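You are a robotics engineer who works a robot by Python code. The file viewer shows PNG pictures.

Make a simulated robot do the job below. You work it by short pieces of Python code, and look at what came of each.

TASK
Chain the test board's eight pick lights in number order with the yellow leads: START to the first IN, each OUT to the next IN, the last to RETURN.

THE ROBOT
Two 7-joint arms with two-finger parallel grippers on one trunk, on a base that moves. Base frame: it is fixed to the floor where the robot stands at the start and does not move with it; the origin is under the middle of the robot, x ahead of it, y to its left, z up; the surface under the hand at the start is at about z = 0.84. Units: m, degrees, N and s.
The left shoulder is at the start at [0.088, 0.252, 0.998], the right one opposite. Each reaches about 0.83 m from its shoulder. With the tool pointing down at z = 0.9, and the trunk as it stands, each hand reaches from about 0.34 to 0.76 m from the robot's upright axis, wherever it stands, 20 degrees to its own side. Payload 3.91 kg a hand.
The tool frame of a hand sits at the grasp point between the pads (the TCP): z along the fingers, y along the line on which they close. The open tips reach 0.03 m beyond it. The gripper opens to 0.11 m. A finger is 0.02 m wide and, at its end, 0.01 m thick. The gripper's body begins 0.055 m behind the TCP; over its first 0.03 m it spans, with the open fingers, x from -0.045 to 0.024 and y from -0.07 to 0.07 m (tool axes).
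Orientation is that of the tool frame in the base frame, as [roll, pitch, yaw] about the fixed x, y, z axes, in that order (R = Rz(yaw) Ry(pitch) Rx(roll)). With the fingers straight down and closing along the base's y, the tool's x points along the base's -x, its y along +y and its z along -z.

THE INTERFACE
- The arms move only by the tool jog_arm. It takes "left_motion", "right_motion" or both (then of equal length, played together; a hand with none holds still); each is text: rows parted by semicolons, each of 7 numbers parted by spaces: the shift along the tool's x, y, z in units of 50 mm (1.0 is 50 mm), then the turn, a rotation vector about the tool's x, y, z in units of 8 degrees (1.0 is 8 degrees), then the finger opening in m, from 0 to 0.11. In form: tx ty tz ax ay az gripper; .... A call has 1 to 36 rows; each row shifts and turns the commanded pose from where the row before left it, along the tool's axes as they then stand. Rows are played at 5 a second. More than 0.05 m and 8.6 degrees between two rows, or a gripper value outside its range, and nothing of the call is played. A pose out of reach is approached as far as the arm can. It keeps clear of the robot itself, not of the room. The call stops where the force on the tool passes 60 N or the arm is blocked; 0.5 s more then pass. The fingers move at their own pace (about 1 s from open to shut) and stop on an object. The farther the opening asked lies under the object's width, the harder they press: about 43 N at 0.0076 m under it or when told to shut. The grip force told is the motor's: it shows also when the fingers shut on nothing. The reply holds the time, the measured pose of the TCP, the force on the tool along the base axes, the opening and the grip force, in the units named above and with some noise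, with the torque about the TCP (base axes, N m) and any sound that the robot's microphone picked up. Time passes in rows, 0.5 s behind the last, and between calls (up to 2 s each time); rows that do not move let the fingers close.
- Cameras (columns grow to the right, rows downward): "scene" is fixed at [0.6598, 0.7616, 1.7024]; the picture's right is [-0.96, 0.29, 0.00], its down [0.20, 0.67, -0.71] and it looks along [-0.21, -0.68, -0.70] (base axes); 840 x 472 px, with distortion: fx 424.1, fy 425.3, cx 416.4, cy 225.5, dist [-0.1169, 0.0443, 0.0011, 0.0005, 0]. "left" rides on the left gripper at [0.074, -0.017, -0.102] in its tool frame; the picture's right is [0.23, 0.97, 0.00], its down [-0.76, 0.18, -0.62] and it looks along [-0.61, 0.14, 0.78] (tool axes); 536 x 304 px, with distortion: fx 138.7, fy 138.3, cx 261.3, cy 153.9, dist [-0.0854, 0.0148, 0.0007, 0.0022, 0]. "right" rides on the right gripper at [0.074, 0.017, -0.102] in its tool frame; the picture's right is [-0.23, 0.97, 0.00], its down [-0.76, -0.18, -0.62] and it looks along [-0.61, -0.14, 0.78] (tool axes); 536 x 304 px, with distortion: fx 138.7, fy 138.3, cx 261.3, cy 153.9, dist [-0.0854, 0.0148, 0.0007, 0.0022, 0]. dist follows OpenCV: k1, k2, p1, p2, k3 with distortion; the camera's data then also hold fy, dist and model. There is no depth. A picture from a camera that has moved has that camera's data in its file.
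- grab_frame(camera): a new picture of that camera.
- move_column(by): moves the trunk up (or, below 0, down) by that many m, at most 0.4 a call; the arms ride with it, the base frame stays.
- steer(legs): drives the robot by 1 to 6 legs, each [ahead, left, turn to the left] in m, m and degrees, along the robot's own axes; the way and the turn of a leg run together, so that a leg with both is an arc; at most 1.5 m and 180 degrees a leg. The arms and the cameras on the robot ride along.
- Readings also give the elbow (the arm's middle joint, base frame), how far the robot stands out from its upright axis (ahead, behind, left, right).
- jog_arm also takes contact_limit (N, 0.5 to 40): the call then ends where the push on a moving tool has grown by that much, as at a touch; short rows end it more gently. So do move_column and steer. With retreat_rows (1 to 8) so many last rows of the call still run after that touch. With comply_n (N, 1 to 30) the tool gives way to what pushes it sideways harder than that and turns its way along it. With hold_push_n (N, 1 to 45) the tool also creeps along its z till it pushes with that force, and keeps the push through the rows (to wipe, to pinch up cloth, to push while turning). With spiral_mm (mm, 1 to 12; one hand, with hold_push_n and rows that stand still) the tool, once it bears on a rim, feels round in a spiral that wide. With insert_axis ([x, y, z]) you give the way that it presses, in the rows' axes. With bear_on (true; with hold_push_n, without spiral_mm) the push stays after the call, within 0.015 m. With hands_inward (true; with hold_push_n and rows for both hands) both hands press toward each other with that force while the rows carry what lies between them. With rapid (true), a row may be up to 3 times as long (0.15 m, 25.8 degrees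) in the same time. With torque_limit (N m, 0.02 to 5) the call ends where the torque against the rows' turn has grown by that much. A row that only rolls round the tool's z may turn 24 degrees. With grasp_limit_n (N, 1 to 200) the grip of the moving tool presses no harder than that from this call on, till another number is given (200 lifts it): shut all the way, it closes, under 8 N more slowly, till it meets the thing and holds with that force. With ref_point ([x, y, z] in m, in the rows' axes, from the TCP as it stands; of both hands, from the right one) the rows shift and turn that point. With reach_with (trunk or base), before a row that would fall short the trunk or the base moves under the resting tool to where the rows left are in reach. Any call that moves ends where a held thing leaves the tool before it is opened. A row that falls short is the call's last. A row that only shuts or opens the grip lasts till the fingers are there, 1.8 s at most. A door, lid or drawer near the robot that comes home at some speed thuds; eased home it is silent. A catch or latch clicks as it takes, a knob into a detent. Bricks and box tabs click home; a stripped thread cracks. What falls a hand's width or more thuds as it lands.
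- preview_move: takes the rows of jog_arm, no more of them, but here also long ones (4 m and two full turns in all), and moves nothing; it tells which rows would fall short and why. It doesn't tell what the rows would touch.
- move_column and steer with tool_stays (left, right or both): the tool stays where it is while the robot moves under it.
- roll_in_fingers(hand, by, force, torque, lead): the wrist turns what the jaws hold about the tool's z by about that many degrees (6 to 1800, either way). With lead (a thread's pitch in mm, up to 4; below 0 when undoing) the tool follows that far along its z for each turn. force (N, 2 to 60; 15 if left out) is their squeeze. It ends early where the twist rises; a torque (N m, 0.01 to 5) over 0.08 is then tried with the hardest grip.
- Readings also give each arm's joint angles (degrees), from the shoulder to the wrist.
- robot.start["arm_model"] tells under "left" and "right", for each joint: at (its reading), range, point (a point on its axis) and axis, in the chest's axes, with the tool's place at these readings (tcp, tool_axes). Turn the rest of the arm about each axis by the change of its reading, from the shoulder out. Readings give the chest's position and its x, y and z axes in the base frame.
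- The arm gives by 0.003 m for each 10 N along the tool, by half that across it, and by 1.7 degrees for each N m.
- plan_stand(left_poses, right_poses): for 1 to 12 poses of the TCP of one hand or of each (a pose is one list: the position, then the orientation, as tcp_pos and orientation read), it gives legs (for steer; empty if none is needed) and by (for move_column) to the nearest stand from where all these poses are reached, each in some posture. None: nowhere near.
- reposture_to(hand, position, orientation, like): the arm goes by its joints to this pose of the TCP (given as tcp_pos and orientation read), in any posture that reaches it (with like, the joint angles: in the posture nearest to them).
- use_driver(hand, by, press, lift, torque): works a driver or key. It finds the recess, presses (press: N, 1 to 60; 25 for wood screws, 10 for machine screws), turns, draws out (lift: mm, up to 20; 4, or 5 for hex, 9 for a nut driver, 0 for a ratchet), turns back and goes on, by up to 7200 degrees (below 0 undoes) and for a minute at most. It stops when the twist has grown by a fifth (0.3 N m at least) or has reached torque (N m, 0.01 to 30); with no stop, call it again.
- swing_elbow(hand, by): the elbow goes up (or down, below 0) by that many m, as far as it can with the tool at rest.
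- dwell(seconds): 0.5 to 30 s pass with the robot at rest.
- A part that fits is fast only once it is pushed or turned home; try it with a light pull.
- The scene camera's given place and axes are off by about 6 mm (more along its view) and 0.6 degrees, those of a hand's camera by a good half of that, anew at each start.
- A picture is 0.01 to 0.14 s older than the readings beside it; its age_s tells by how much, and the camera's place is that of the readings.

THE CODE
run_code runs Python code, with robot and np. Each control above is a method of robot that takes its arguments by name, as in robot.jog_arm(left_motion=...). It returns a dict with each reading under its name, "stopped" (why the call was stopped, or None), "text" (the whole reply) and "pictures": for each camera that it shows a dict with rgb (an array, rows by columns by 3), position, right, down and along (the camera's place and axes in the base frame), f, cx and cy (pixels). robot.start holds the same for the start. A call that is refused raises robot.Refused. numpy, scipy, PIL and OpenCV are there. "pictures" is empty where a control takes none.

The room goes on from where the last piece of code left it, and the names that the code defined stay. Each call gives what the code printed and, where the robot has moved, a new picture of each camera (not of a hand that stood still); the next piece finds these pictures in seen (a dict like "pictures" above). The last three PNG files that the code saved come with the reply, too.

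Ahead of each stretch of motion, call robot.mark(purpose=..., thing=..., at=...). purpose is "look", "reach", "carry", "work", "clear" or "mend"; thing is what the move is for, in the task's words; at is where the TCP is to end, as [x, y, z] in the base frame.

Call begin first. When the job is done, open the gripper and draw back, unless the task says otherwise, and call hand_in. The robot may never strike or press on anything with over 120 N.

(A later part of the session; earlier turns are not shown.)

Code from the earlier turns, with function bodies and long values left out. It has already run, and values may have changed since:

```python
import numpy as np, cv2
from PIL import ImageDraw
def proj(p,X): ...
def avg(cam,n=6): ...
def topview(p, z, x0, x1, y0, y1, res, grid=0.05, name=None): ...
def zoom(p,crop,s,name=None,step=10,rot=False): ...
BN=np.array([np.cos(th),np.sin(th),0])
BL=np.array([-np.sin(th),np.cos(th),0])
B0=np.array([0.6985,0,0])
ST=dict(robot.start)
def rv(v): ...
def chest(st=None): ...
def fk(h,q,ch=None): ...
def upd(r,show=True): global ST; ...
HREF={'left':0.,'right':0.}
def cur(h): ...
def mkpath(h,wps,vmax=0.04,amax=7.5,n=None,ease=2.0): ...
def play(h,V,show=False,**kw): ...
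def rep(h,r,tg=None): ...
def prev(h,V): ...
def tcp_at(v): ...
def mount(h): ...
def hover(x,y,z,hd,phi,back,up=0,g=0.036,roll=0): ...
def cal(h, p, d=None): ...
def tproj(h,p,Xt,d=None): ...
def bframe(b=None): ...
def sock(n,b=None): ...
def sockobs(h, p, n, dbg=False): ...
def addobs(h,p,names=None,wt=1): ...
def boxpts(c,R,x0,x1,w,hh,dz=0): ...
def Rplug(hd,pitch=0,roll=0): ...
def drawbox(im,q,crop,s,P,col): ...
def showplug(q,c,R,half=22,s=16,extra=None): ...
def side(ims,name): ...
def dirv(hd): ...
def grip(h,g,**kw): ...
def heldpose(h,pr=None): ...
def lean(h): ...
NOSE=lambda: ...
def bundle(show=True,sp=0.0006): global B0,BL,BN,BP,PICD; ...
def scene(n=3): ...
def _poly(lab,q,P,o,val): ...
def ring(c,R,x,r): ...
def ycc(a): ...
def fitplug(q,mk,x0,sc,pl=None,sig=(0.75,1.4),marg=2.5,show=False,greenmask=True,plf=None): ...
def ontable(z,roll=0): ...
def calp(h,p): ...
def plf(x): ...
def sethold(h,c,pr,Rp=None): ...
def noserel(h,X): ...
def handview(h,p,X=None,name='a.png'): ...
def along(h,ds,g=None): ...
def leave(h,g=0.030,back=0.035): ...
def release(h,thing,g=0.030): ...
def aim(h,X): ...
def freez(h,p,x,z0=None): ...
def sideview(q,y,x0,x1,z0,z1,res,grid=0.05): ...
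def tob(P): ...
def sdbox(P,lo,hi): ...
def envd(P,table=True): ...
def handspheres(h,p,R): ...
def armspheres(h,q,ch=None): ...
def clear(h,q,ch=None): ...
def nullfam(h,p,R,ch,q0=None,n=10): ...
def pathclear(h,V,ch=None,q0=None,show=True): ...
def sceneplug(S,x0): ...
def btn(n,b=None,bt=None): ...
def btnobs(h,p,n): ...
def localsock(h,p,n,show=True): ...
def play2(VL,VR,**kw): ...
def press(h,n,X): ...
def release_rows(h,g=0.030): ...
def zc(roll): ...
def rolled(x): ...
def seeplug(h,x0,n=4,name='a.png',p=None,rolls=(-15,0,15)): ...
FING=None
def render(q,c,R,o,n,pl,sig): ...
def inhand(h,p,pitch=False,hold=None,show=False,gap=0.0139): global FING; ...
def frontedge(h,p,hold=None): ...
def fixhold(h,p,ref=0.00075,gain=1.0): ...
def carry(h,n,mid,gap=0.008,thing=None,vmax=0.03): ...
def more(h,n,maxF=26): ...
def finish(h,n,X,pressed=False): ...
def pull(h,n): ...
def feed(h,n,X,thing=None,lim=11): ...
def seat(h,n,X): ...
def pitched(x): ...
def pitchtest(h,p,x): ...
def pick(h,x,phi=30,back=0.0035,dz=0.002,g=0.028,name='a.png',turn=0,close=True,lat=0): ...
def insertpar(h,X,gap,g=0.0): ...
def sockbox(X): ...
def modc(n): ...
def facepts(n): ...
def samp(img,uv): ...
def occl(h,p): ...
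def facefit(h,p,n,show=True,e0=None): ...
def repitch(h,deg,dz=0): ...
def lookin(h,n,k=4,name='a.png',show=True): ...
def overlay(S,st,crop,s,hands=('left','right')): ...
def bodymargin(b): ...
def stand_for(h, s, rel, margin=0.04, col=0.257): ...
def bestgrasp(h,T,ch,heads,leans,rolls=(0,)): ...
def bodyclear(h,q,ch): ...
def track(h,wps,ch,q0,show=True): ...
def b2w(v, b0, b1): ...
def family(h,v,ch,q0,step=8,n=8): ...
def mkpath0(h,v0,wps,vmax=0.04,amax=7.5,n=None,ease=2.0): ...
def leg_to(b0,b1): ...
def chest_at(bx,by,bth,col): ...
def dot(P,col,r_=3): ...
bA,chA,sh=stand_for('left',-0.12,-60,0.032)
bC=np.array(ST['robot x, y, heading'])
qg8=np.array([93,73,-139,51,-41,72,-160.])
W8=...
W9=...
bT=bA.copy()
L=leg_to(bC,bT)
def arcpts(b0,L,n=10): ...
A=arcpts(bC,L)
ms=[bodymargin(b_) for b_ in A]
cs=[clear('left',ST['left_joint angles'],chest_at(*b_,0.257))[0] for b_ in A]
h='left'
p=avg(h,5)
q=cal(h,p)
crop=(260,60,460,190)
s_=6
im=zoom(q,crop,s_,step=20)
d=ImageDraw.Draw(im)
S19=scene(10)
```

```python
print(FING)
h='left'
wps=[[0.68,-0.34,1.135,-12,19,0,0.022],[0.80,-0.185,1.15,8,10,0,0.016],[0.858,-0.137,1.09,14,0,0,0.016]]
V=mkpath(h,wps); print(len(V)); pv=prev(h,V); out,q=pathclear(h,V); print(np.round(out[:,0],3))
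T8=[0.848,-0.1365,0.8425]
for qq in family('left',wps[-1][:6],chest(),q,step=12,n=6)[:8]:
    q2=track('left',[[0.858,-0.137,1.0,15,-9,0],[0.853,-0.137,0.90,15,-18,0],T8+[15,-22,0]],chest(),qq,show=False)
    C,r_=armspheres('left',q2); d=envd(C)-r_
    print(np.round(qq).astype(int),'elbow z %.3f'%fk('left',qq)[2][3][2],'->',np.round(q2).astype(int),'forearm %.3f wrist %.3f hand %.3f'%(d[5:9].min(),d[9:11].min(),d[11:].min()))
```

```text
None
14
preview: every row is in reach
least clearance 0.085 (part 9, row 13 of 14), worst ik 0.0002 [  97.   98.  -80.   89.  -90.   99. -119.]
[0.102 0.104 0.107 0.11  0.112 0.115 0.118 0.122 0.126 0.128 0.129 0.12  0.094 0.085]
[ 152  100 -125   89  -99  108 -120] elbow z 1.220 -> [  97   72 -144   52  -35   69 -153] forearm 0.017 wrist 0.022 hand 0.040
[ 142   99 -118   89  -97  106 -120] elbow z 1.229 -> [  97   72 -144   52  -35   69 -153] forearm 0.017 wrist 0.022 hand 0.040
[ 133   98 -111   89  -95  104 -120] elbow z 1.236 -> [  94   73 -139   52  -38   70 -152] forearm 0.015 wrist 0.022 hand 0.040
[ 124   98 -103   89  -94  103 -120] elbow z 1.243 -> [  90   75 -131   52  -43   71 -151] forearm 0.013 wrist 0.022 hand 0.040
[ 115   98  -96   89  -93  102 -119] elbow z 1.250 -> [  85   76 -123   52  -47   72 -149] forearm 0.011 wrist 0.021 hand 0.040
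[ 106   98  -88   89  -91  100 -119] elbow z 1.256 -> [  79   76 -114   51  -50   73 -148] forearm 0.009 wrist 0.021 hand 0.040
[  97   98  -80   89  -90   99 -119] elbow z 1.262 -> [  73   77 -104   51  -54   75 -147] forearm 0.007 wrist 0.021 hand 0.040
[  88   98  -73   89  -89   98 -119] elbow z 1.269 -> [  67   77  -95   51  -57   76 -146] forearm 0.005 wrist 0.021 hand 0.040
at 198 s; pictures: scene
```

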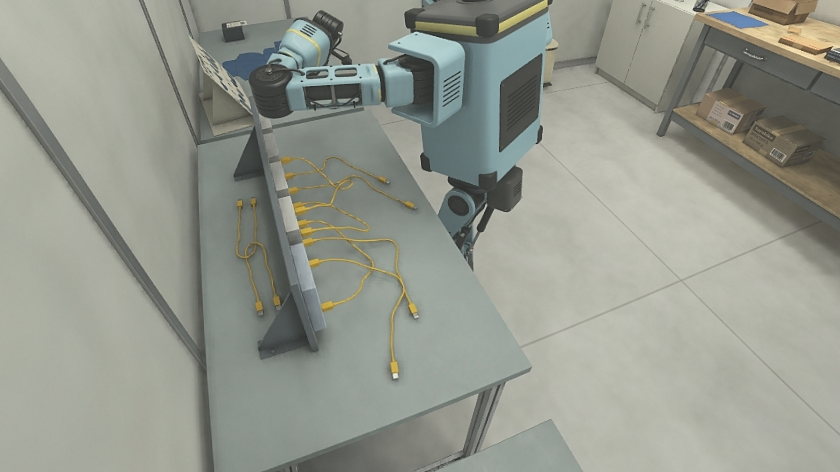

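```python
robot.mark(purpose='reach',thing='yellow lead behind the board',at=tcp_at(T8+[15,-22,0]))
r=play(h,V)
print(ST['chest position'],ST['trunk travel left (down, up)'],ST['left_elbow'],fk(h,ST['left_joint angles'])[2][3])
if not r['stopped'] and abs(ST['left_joint angles'][2]+80)<12:
    r=upd(robot.swing_elbow(hand='left',by=-0.028),False); rep(h,r,V[-1])
S20=scene(4); side([zoom(S20,(170,20,400,330),3.2,step=20),overlay(S20,ST,(170,20,400,330),3.2,('left',))],'a.png')
```

```text
left t 200.7 stop: None | at [ 0.8572 -0.1397  1.0909] [14.1 -0.   0.1] | F [0.3, -0.1, 0.4] T [0.04, -0.03, -0.02] gap 0.0164 grip 0.1
   err mm [-0.8 -2.7  0.9] deg [ 0.1 -0.   0.1] q [92.9, 98.4, -75.8, 90.1, -89.2, 98.6, -119.0] elbow [0.6261, 0.0636, 1.2629]
   > left joints allow a turn about the tool's z of: [50.0, -290.0]
[0.1469, -0.2732, 1.258] [-0.511, 0.004] [0.6261, 0.0636, 1.2629] [0.6269 0.062  1.2643]
left t 202.4 stop: None | at [ 0.858  -0.1393  1.0895] [14.1  0.2  0.2] | F [1.4, -0.4, 1.3] T [-0.02, 0.0, 0.0] gap 0.0164 grip 0.1
   err mm [-0.  -2.3 -0.5] deg [0.1 0.2 0.2] q [131.3, 98.4, -109.1, 90.0, -95.0, 104.2, -119.1] elbow [0.6286, 0.0577, 1.2367]
at 202 s; pictures: scene, left, a.png
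```

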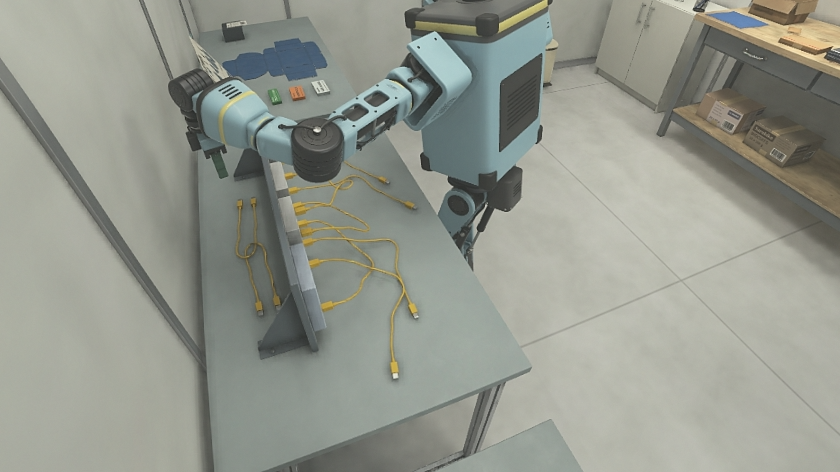

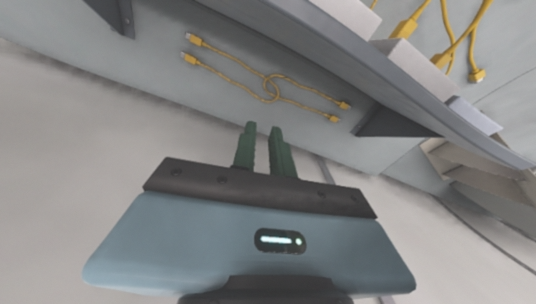

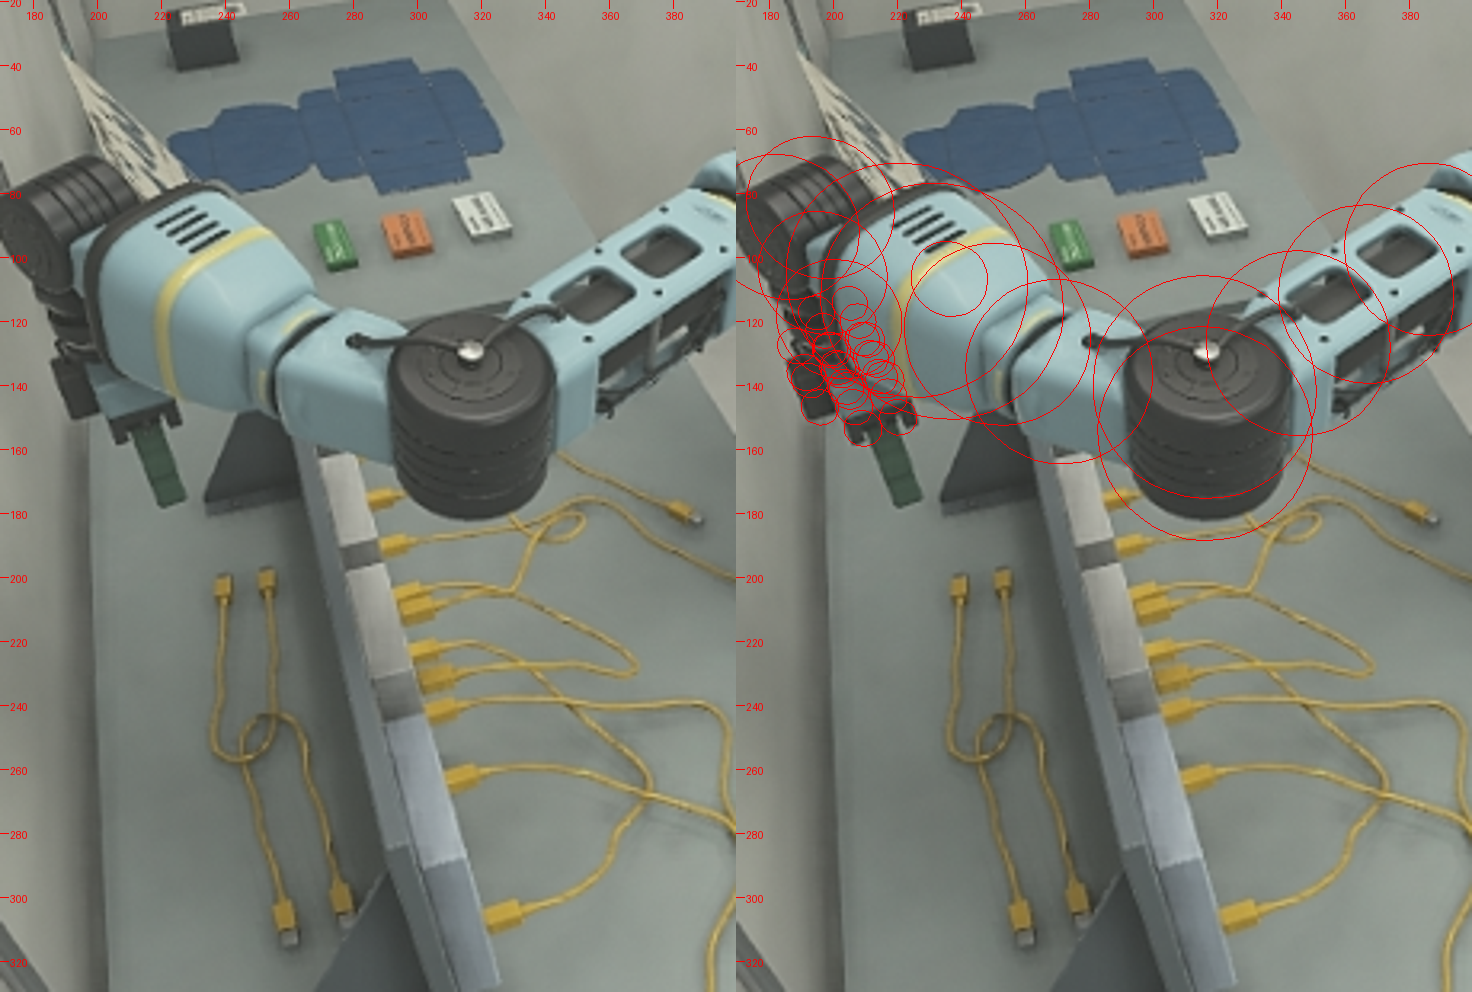

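```python
p=avg(h,6); q=cal(h,p)
topview(q,0.84,0.74,1.08,-0.40,0.15,0.0005,grid=0.05,name='b.png')
print(B0+BN*0.285+BL*(-0.137))
wps=[[0.858,-0.137,1.0,15,-9,0,0.016],[0.857,-0.137,0.885,15,-18.5,0,0.016]]
V=mkpath(h,wps,vmax=0.022); print(len(V)); pv=prev(h,V); out,q_=pathclear(h,V); print(np.round(out[:,0],3))
```

```text
[ 0.9988 -0.1149  0.    ]
12
preview: every row is in reach
least clearance 0.023 (part 9, row 11 of 12), worst ik 0.0001 [ 107.   80. -137.   60.  -54.   72. -143.]
[0.084 0.078 0.07  0.062 0.055 0.047 0.037 0.031 0.031 0.027 0.024 0.023]
at 202 s; pictures: scene, b.png
```

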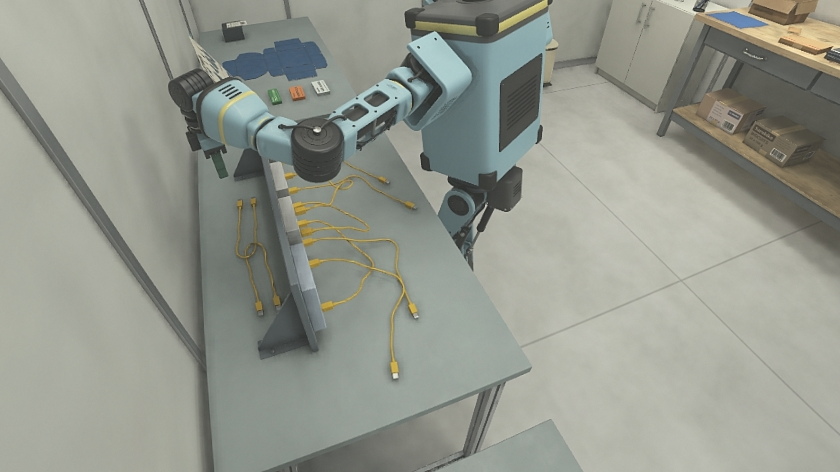

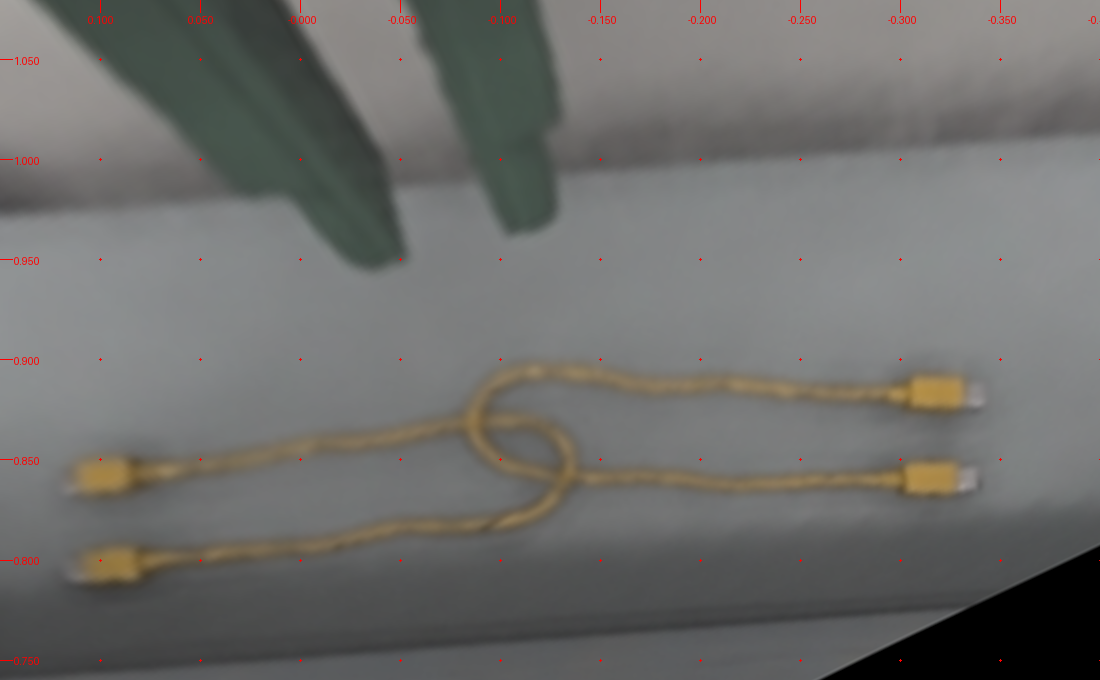

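```python
r=play(h,V)
print('clear',clear(h,ST['left_joint angles']))
S21=scene(4); side([zoom(S21,(170,80,340,300),4.4,step=20),overlay(S21,ST,(170,80,340,300),4.4,('left',))],'a.png')
p=avg(h,12); q=cal(h,p); PB1=q
topview(q,0.843,0.79,0.91,-0.19,-0.04,0.00015,grid=0.02,name='b.png')
```

```text
left t 205.9 stop: None | at [ 0.856  -0.1386  0.8859] [ 14.8 -18.4  -0.3] | F [-0.1, -0.3, -0.7] T [0.0, -0.01, -0.01] gap 0.0164 grip 0.0
   err mm [-1.  -1.6  0.9] deg [-0.2  0.1 -0.3] q [99.1, 82.2, -126.3, 61.1, -57.9, 73.6, -141.8] elbow [0.6711, -0.013, 1.2383]
   > left joints allow a turn about the tool's z of: [30.0, -310.0]
clear (np.float64(0.024801123668736588), 9)
at 206 s; pictures: scene, left, a.png, b.png
```

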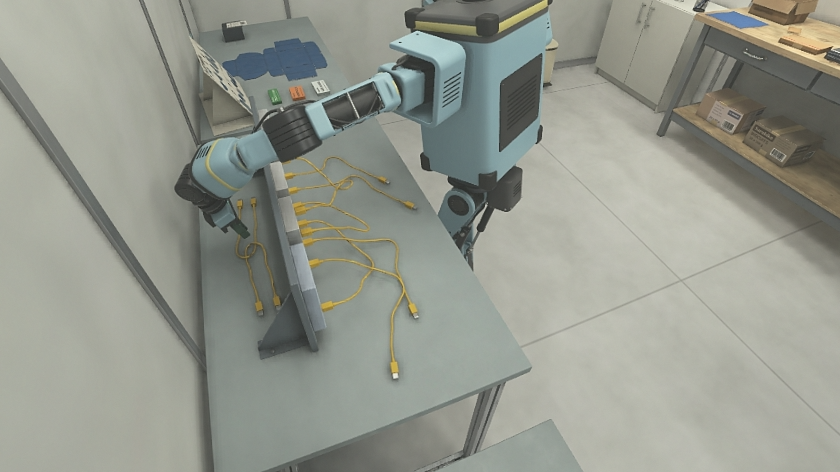

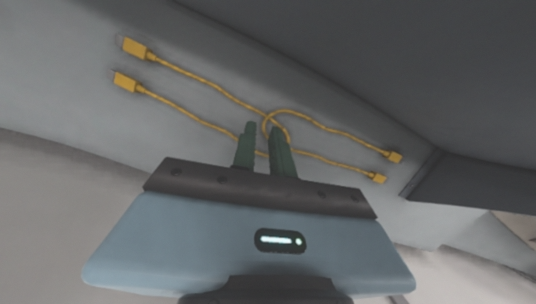

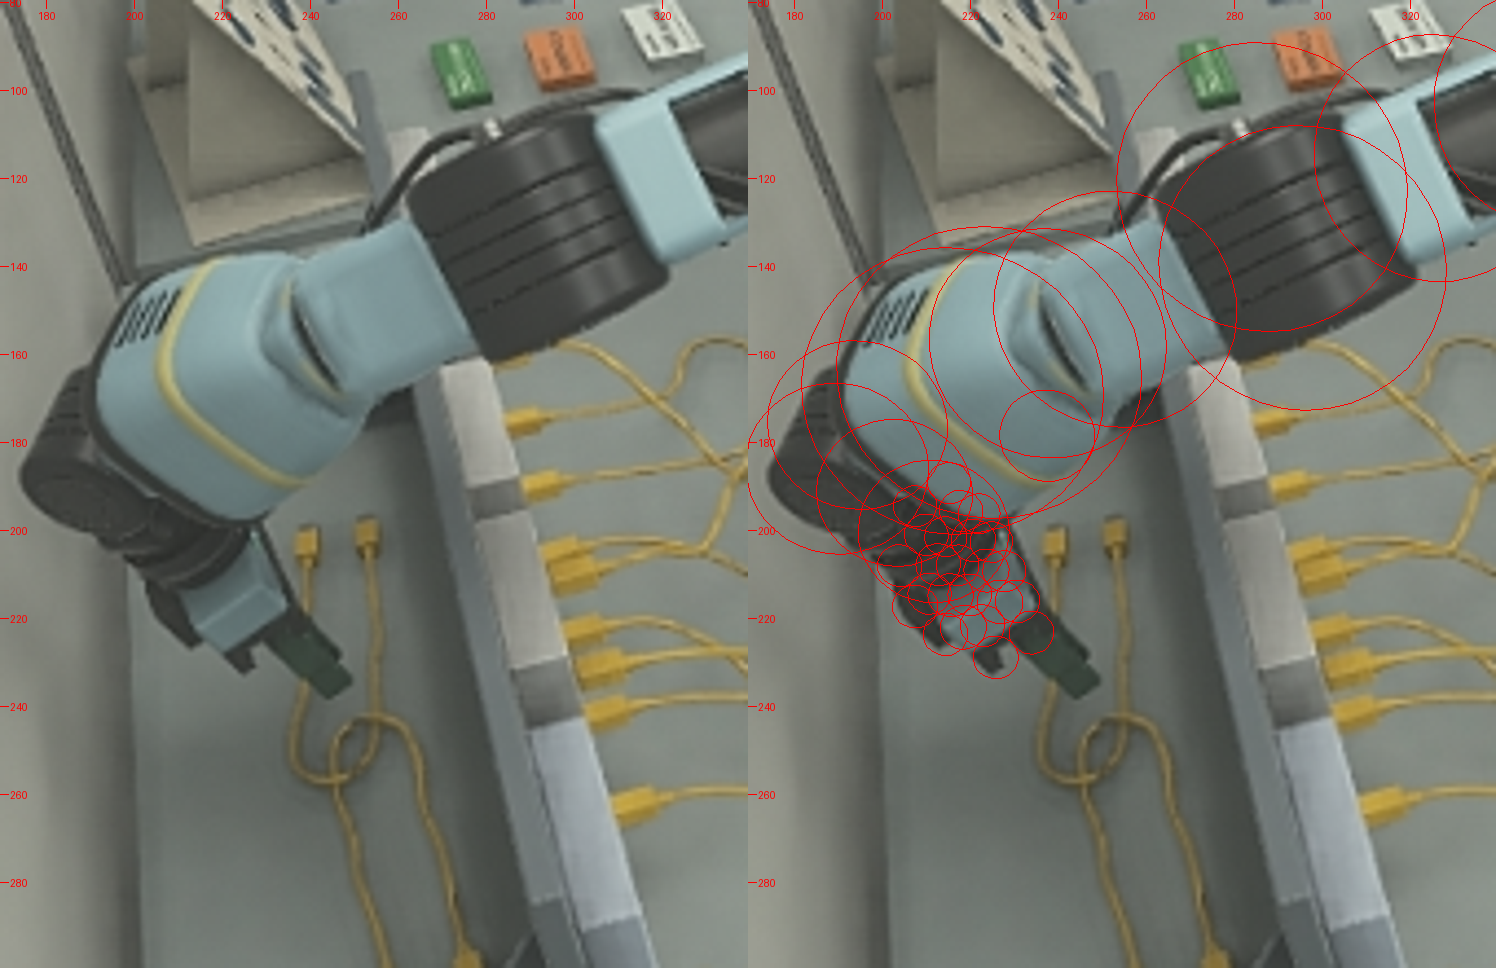

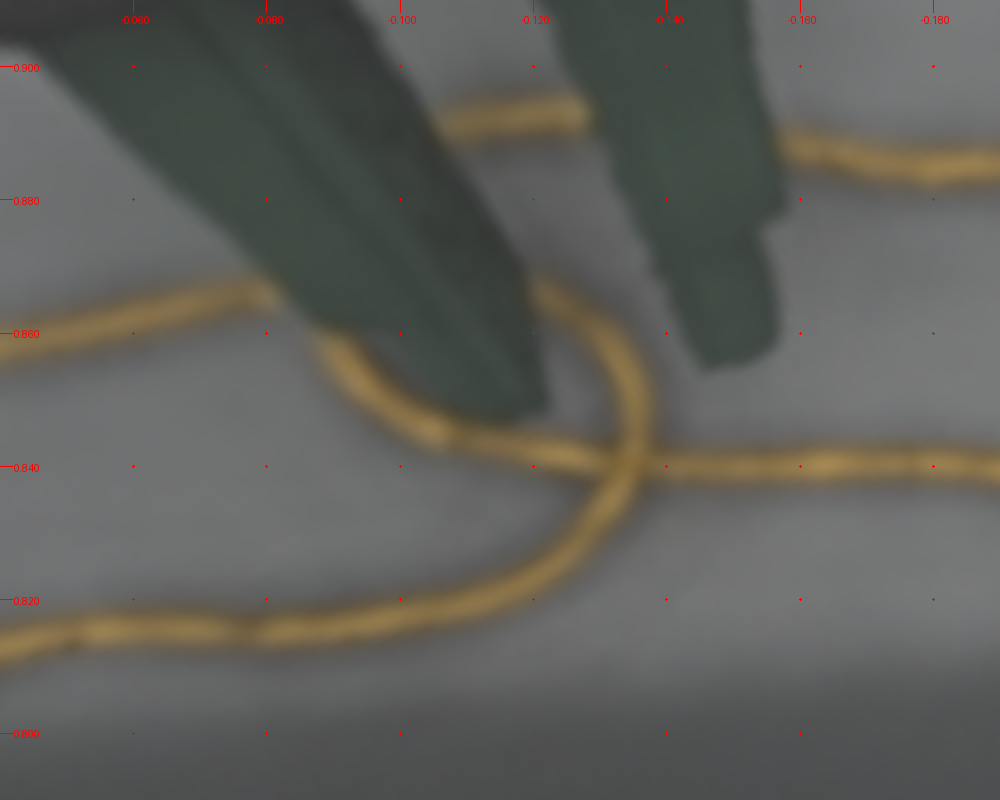

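```python
T8=[0.851,-0.135,0.8428]
V=mkpath(h,[T8+[15,-22.5,0,0.016]],vmax=0.01,ease=1); print(len(V)); pv=prev(h,V); out,q_=pathclear(h,V); print(np.round(out[:,0],3))
if 'every row' in pv['text'] and out[:,0].min()>0.009:
    r=play(h,V,contact_limit=4)
    print('clear',clear(h,ST['left_joint angles']))
    S22=scene(4); side([zoom(S22,(170,100,320,300),5,step=20),overlay(S22,ST,(170,100,320,300),5,('left',))],'a.png')
    p=avg(h,12); q=cal(h,p); PB2=q
    side([topview(q,0.843,0.79,0.91,-0.18,-0.06,0.00018,grid=0.02),zoom(q,(225,85,315,165),8,step=10)],'b.png')
```

```text
6
preview: every row is in reach
least clearance 0.015 (part 7, row 5 of 6), worst ik 0.0002 [  87.   74. -127.   49.  -43.   72. -151.]
[0.024 0.022 0.021 0.019 0.016 0.015]
left t 208.1 stop: None | at [ 0.8494 -0.135   0.8441] [ 15.  -22.8   0.1] | F [0.0, -0.5, 0.2] T [0.03, -0.01, -0.02] gap 0.0162 grip 0.0
   err mm [-1.6 -0.   1.3] deg [ 0.  -0.3  0.1] q [81.6, 74.6, -120.4, 48.5, -45.8, 73.8, -150.7] elbow [0.6854, -0.0465, 1.2129]
   > left joints allow a turn about the tool's z of: [20.0, -320.0]
clear (np.float64(0.012985697644234448), 7)
at 208 s; pictures: scene, left, a.png, b.png
```

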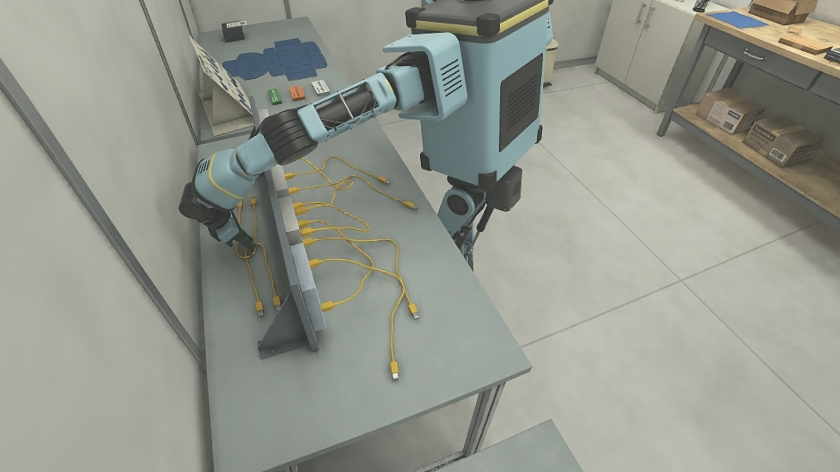

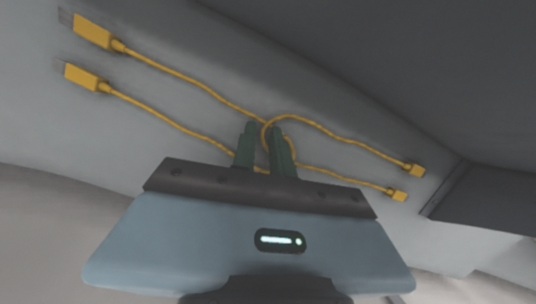

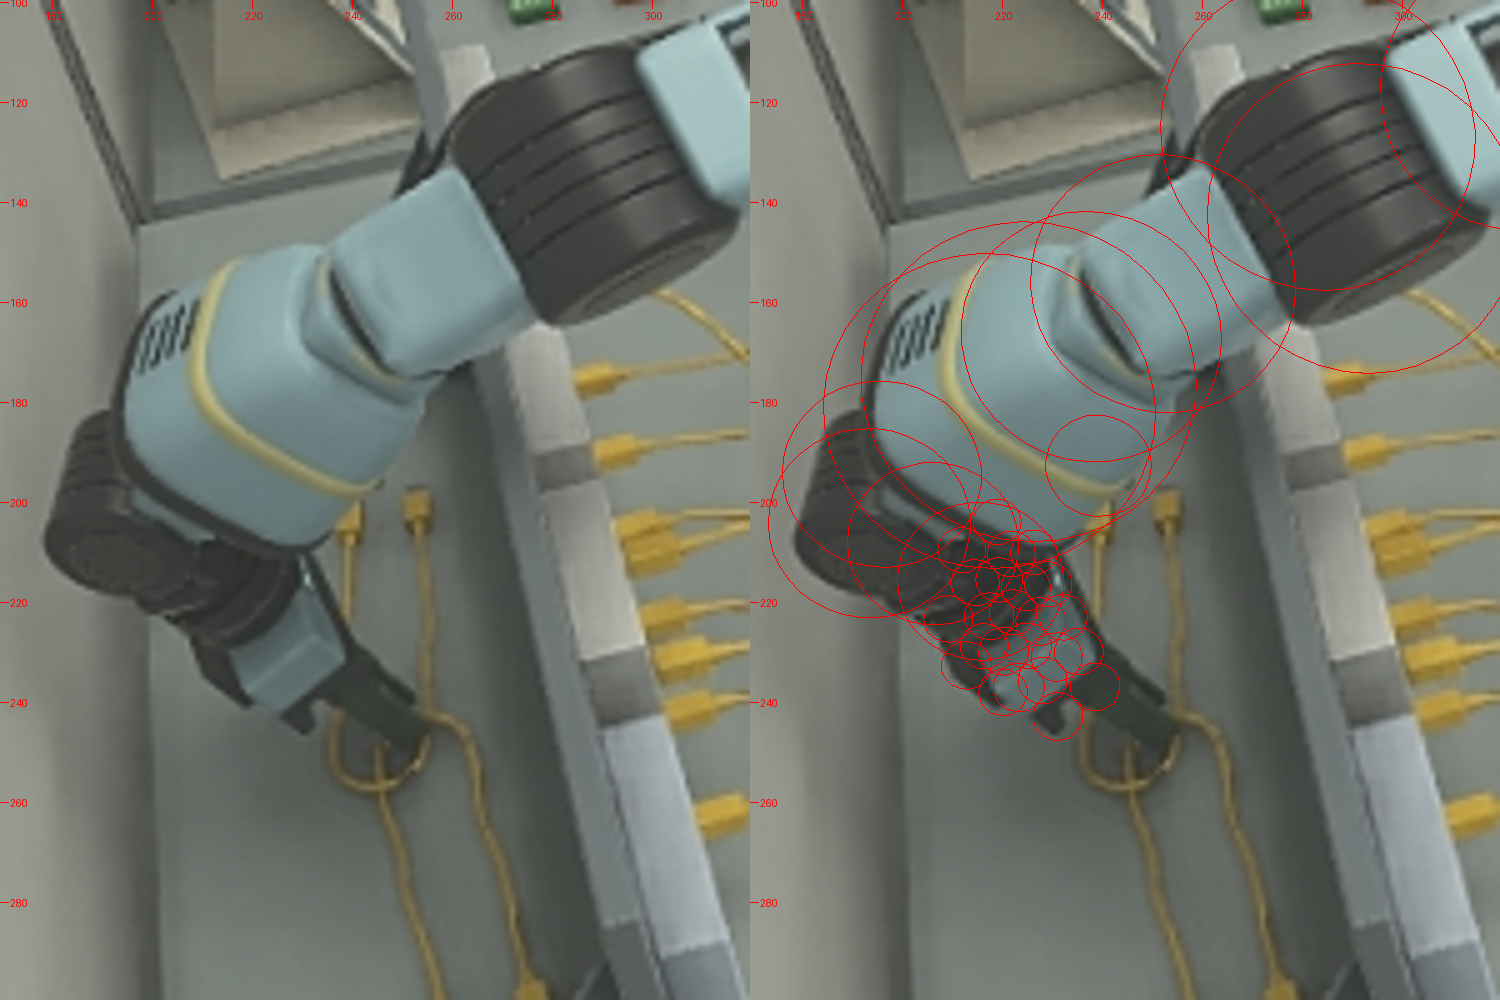

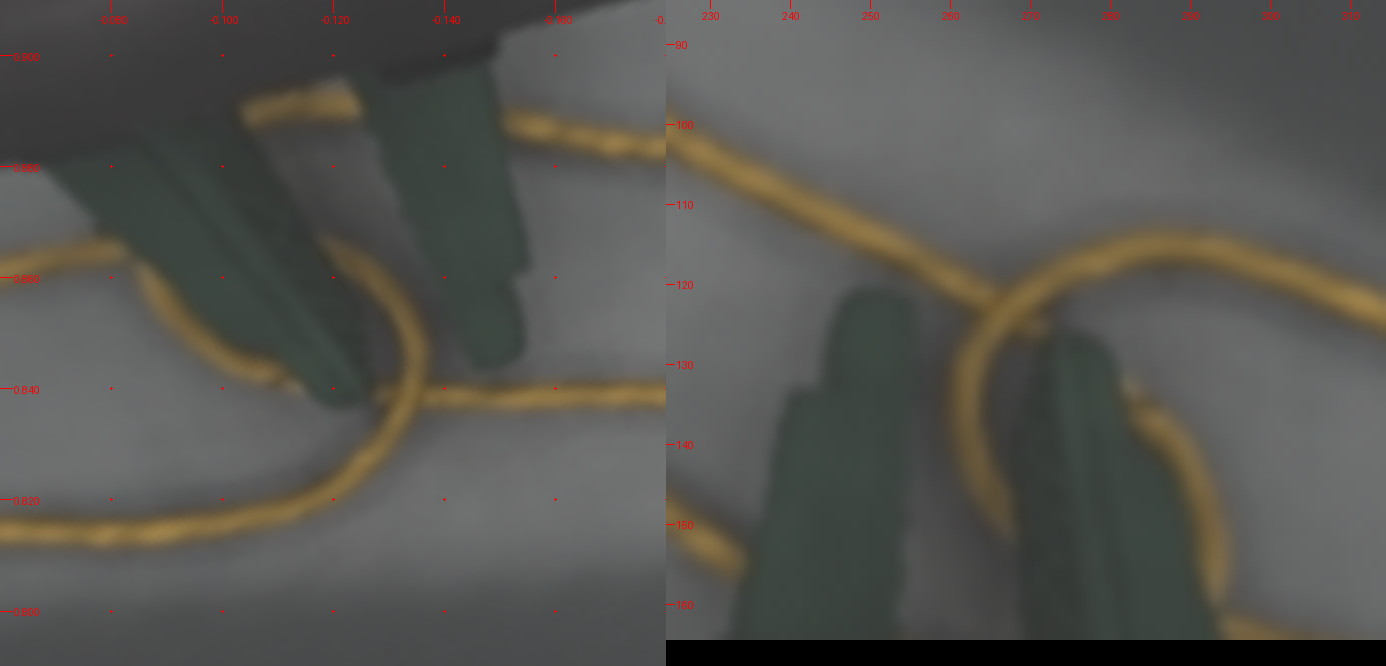

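```python
v=cur(h); v[:3]+=[0.0015,0,-0.0017]
r=play(h,np.array([np.r_[v,0.016]]),contact_limit=3)
r=grip(h,0.0012)
p=avg(h,8); q=cal(h,p); PB3=q
S23=scene(8)
side([zoom(q,(215,85,325,175),7,step=10),zoom(S23,(220,220,280,280),10.5,step=10)],'b.png')
```

```text
left t 209.0 stop: stopped in row 1 (left hand): the force on the tool changed by as much as was asked; the commanded pose now lies on the row's line, as far along as the tool got | at [ 0.8499 -0.1345  0.8439] [ 15.  -22.7   0.1] | F [-1.5, 0.4, -0.1] T [0.01, -0.01, -0.04] gap 0.0162 grip 0.0
   err mm [-1.   0.5  1.5] deg [-0.  0. -0.] q [81.5, 74.4, -120.4, 48.2, -45.7, 73.9, -150.9] elbow [0.6816, -0.0507, 1.2142]
   > left joints allow a turn about the tool's z of: [20.0, -320.0]
   > stopped in row 1 (left hand): the force on the tool changed by as much as was asked; the commanded pose now lies on the row's line, as far along as the tool got
left t 210.1 stop: None | at [ 0.8514 -0.1346  0.8439] [ 15.2 -22.7   0.2] | F [0.1, 0.7, -0.4] T [0.03, 0.02, 0.01] gap 0.003 grip 43.0
   > left_mean force: [-0.09, 0.12, -0.17]
   > right_mean force: [-0.17, 0.33, -0.26]
   > left joints allow a turn about the tool's z of: [20.0, -320.0]
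at 210 s; pictures: scene, left, b.png
```

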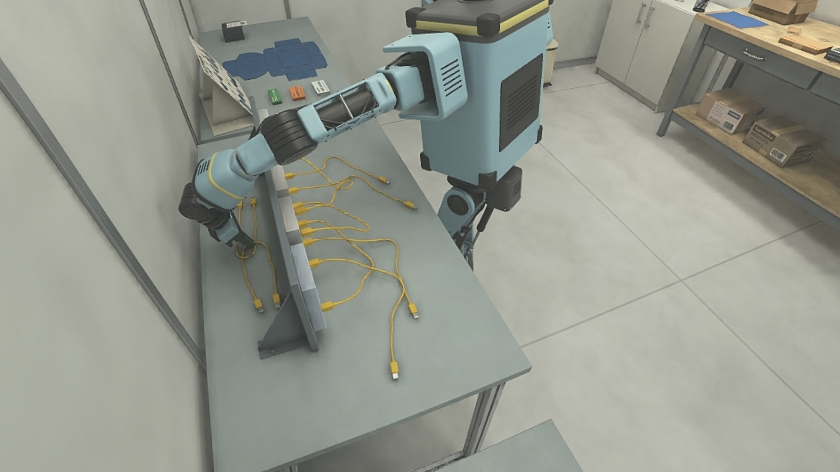

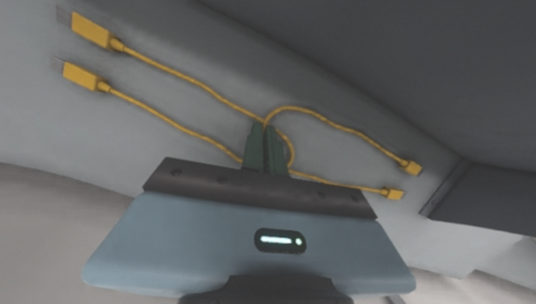

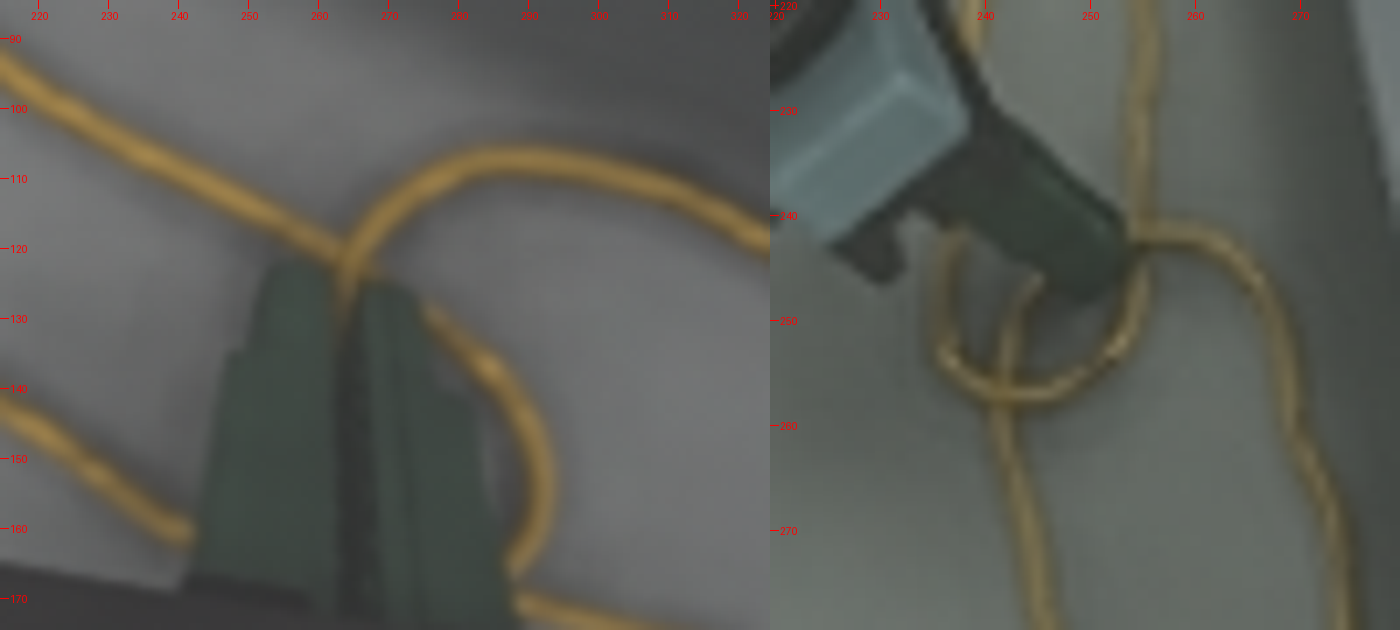

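```python
robot.mark(purpose='carry',thing='yellow lead from behind the board',at=tcp_at([0.42,-0.62,0.845,-75,0,0]))
V=mkpath(h,[[0.854,-0.132,0.90,14,-18,0,0.0012],[0.858,-0.122,0.97,12,-11,0,0.0012]],vmax=0.02,ease=1.5); print(len(V)); pv=prev(h,V); out,q_=pathclear(h,V); print(np.round(out[:,0],3))
r=play(h,V)
p=avg(h,6); q=cal(h,p); S24=scene(6)
side([zoom(q,(170,30,370,175),4,step=20),zoom(S24,(200,170,310,330),5,step=10)],'b.png')
```

```text
8
preview: every row is in reach
least clearance 0.015 (part 7, row 0 of 8), worst ik 0.0002 [ 106.   94. -111.   76.  -79.   85. -132.]
[0.015 0.02  0.024 0.028 0.029 0.029 0.034 0.036]
left t 212.4 stop: None | at [ 0.8577 -0.12    0.9673] [ 12.2 -10.9  -0.1] | F [0.1, -0.2, -0.8] T [0.0, 0.02, 0.01] gap 0.0028 grip 43.5
   err mm [-0.3  2.  -2.7] deg [ 0.2  0.1 -0.1] q [101.7, 94.3, -107.3, 76.6, -79.0, 84.5, -132.1] elbow [0.637, 0.0462, 1.251]
   > left joints allow a turn about the tool's z of: [40.0, -300.0]
at 212 s; pictures: scene, left, b.png
```

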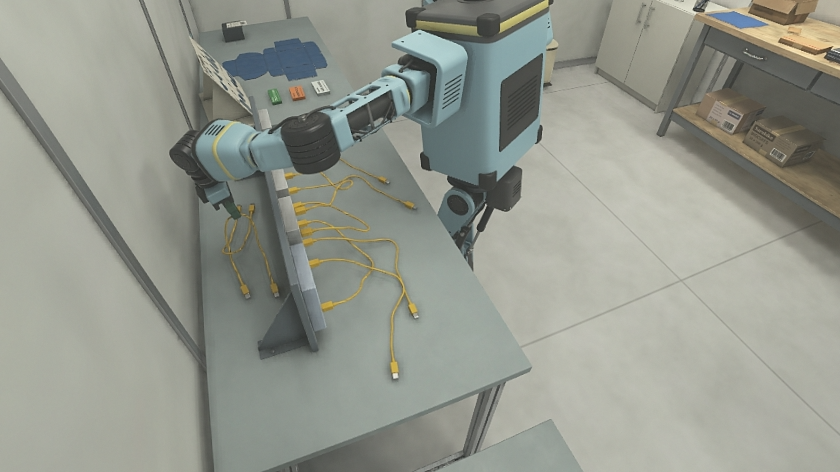

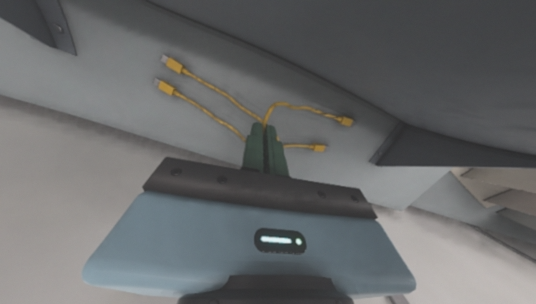

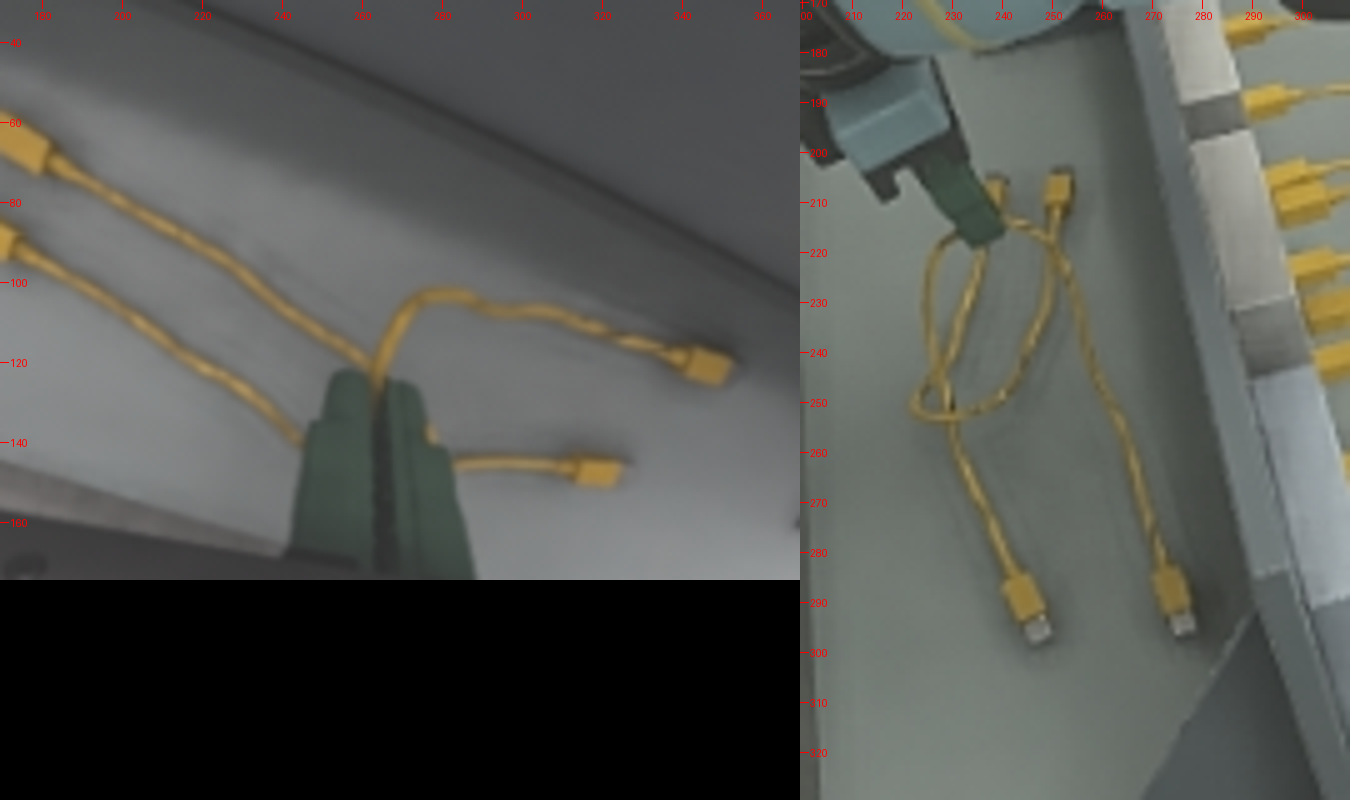

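```python
V=mkpath(h,[[0.858,-0.10,1.03,10,-3,0,0.0012],[0.857,-0.075,1.10,8,10,0,0.0012]],vmax=0.02,ease=1.5); print(len(V)); pv=prev(h,V); out,q_=pathclear(h,V); print(np.round(out[:,0],3))
if 'every row' in pv['text'] and out[:,0].min()>0.012:
    r=play(h,V)
    p=avg(h,6); q=cal(h,p); S25=scene(6)
    side([zoom(q,(200,20,340,175),5,step=20),zoom(S25,(190,150,300,310),5,step=10)],'b.png')
```

```text
9
preview: every row is in reach
least clearance 0.037 (part 37, row 0 of 9), worst ik 0.0001 [ 110.  109.  -88.   98. -100.   98. -129.]
[0.037 0.046 0.057 0.068 0.079 0.09  0.101 0.107 0.109]
left t 214.7 stop: None | at [ 0.8563 -0.0748  1.1005] [ 7.9 10.   0. ] | F [0.1, 0.5, -0.3] T [-0.04, 0.02, 0.0] gap 0.0027 grip 43.2
   err mm [-0.7  0.2  0.5] deg [-0.1 -0.   0. ] q [110.9, 108.5, -89.2, 98.4, -100.5, 98.4, -129.1] elbow [0.5834, 0.1077, 1.2435]
   > left joints allow a turn about the tool's z of: [40.0, -300.0]
at 217 s; pictures: scene, left, b.png
```

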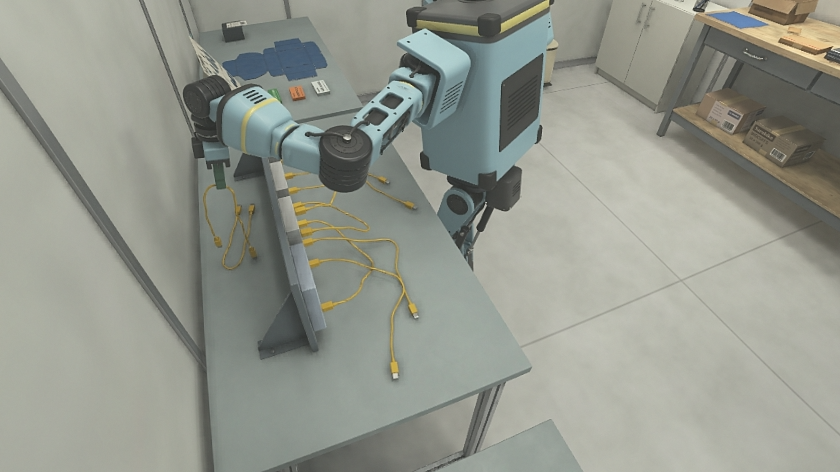

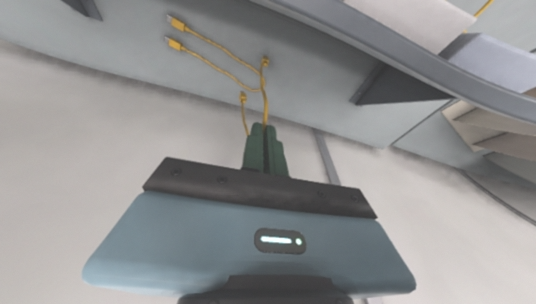

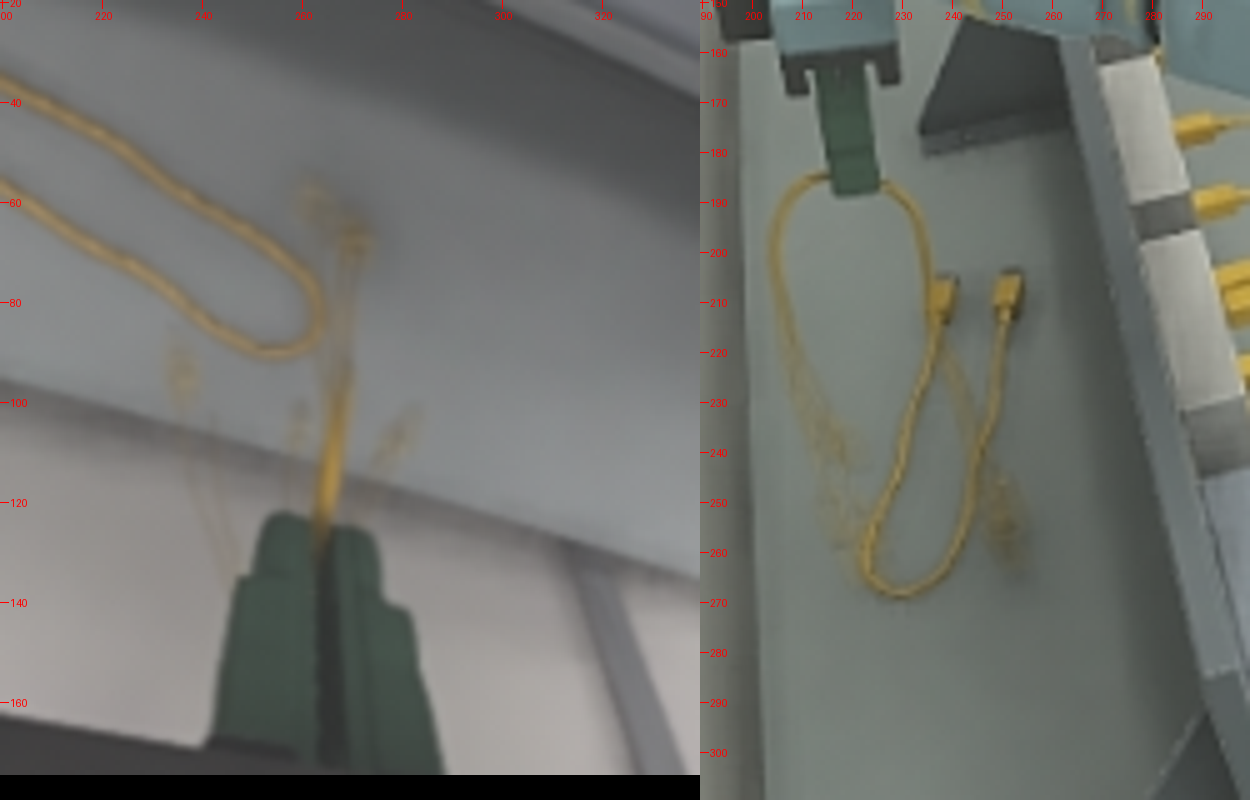

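```python
p=avg(h,3); q=cal(h,p); S26=scene(3)
side([zoom(q,(220,40,300,135),8,step=10),zoom(S26,(195,175,275,280),7.2,step=10)],'b.png')
topview(S26,0.841,0.76,1.0,-0.36,0.0,0.0004,grid=0.02,name='a.png')
```

```text
at 220 s; pictures: b.png, a.png
```

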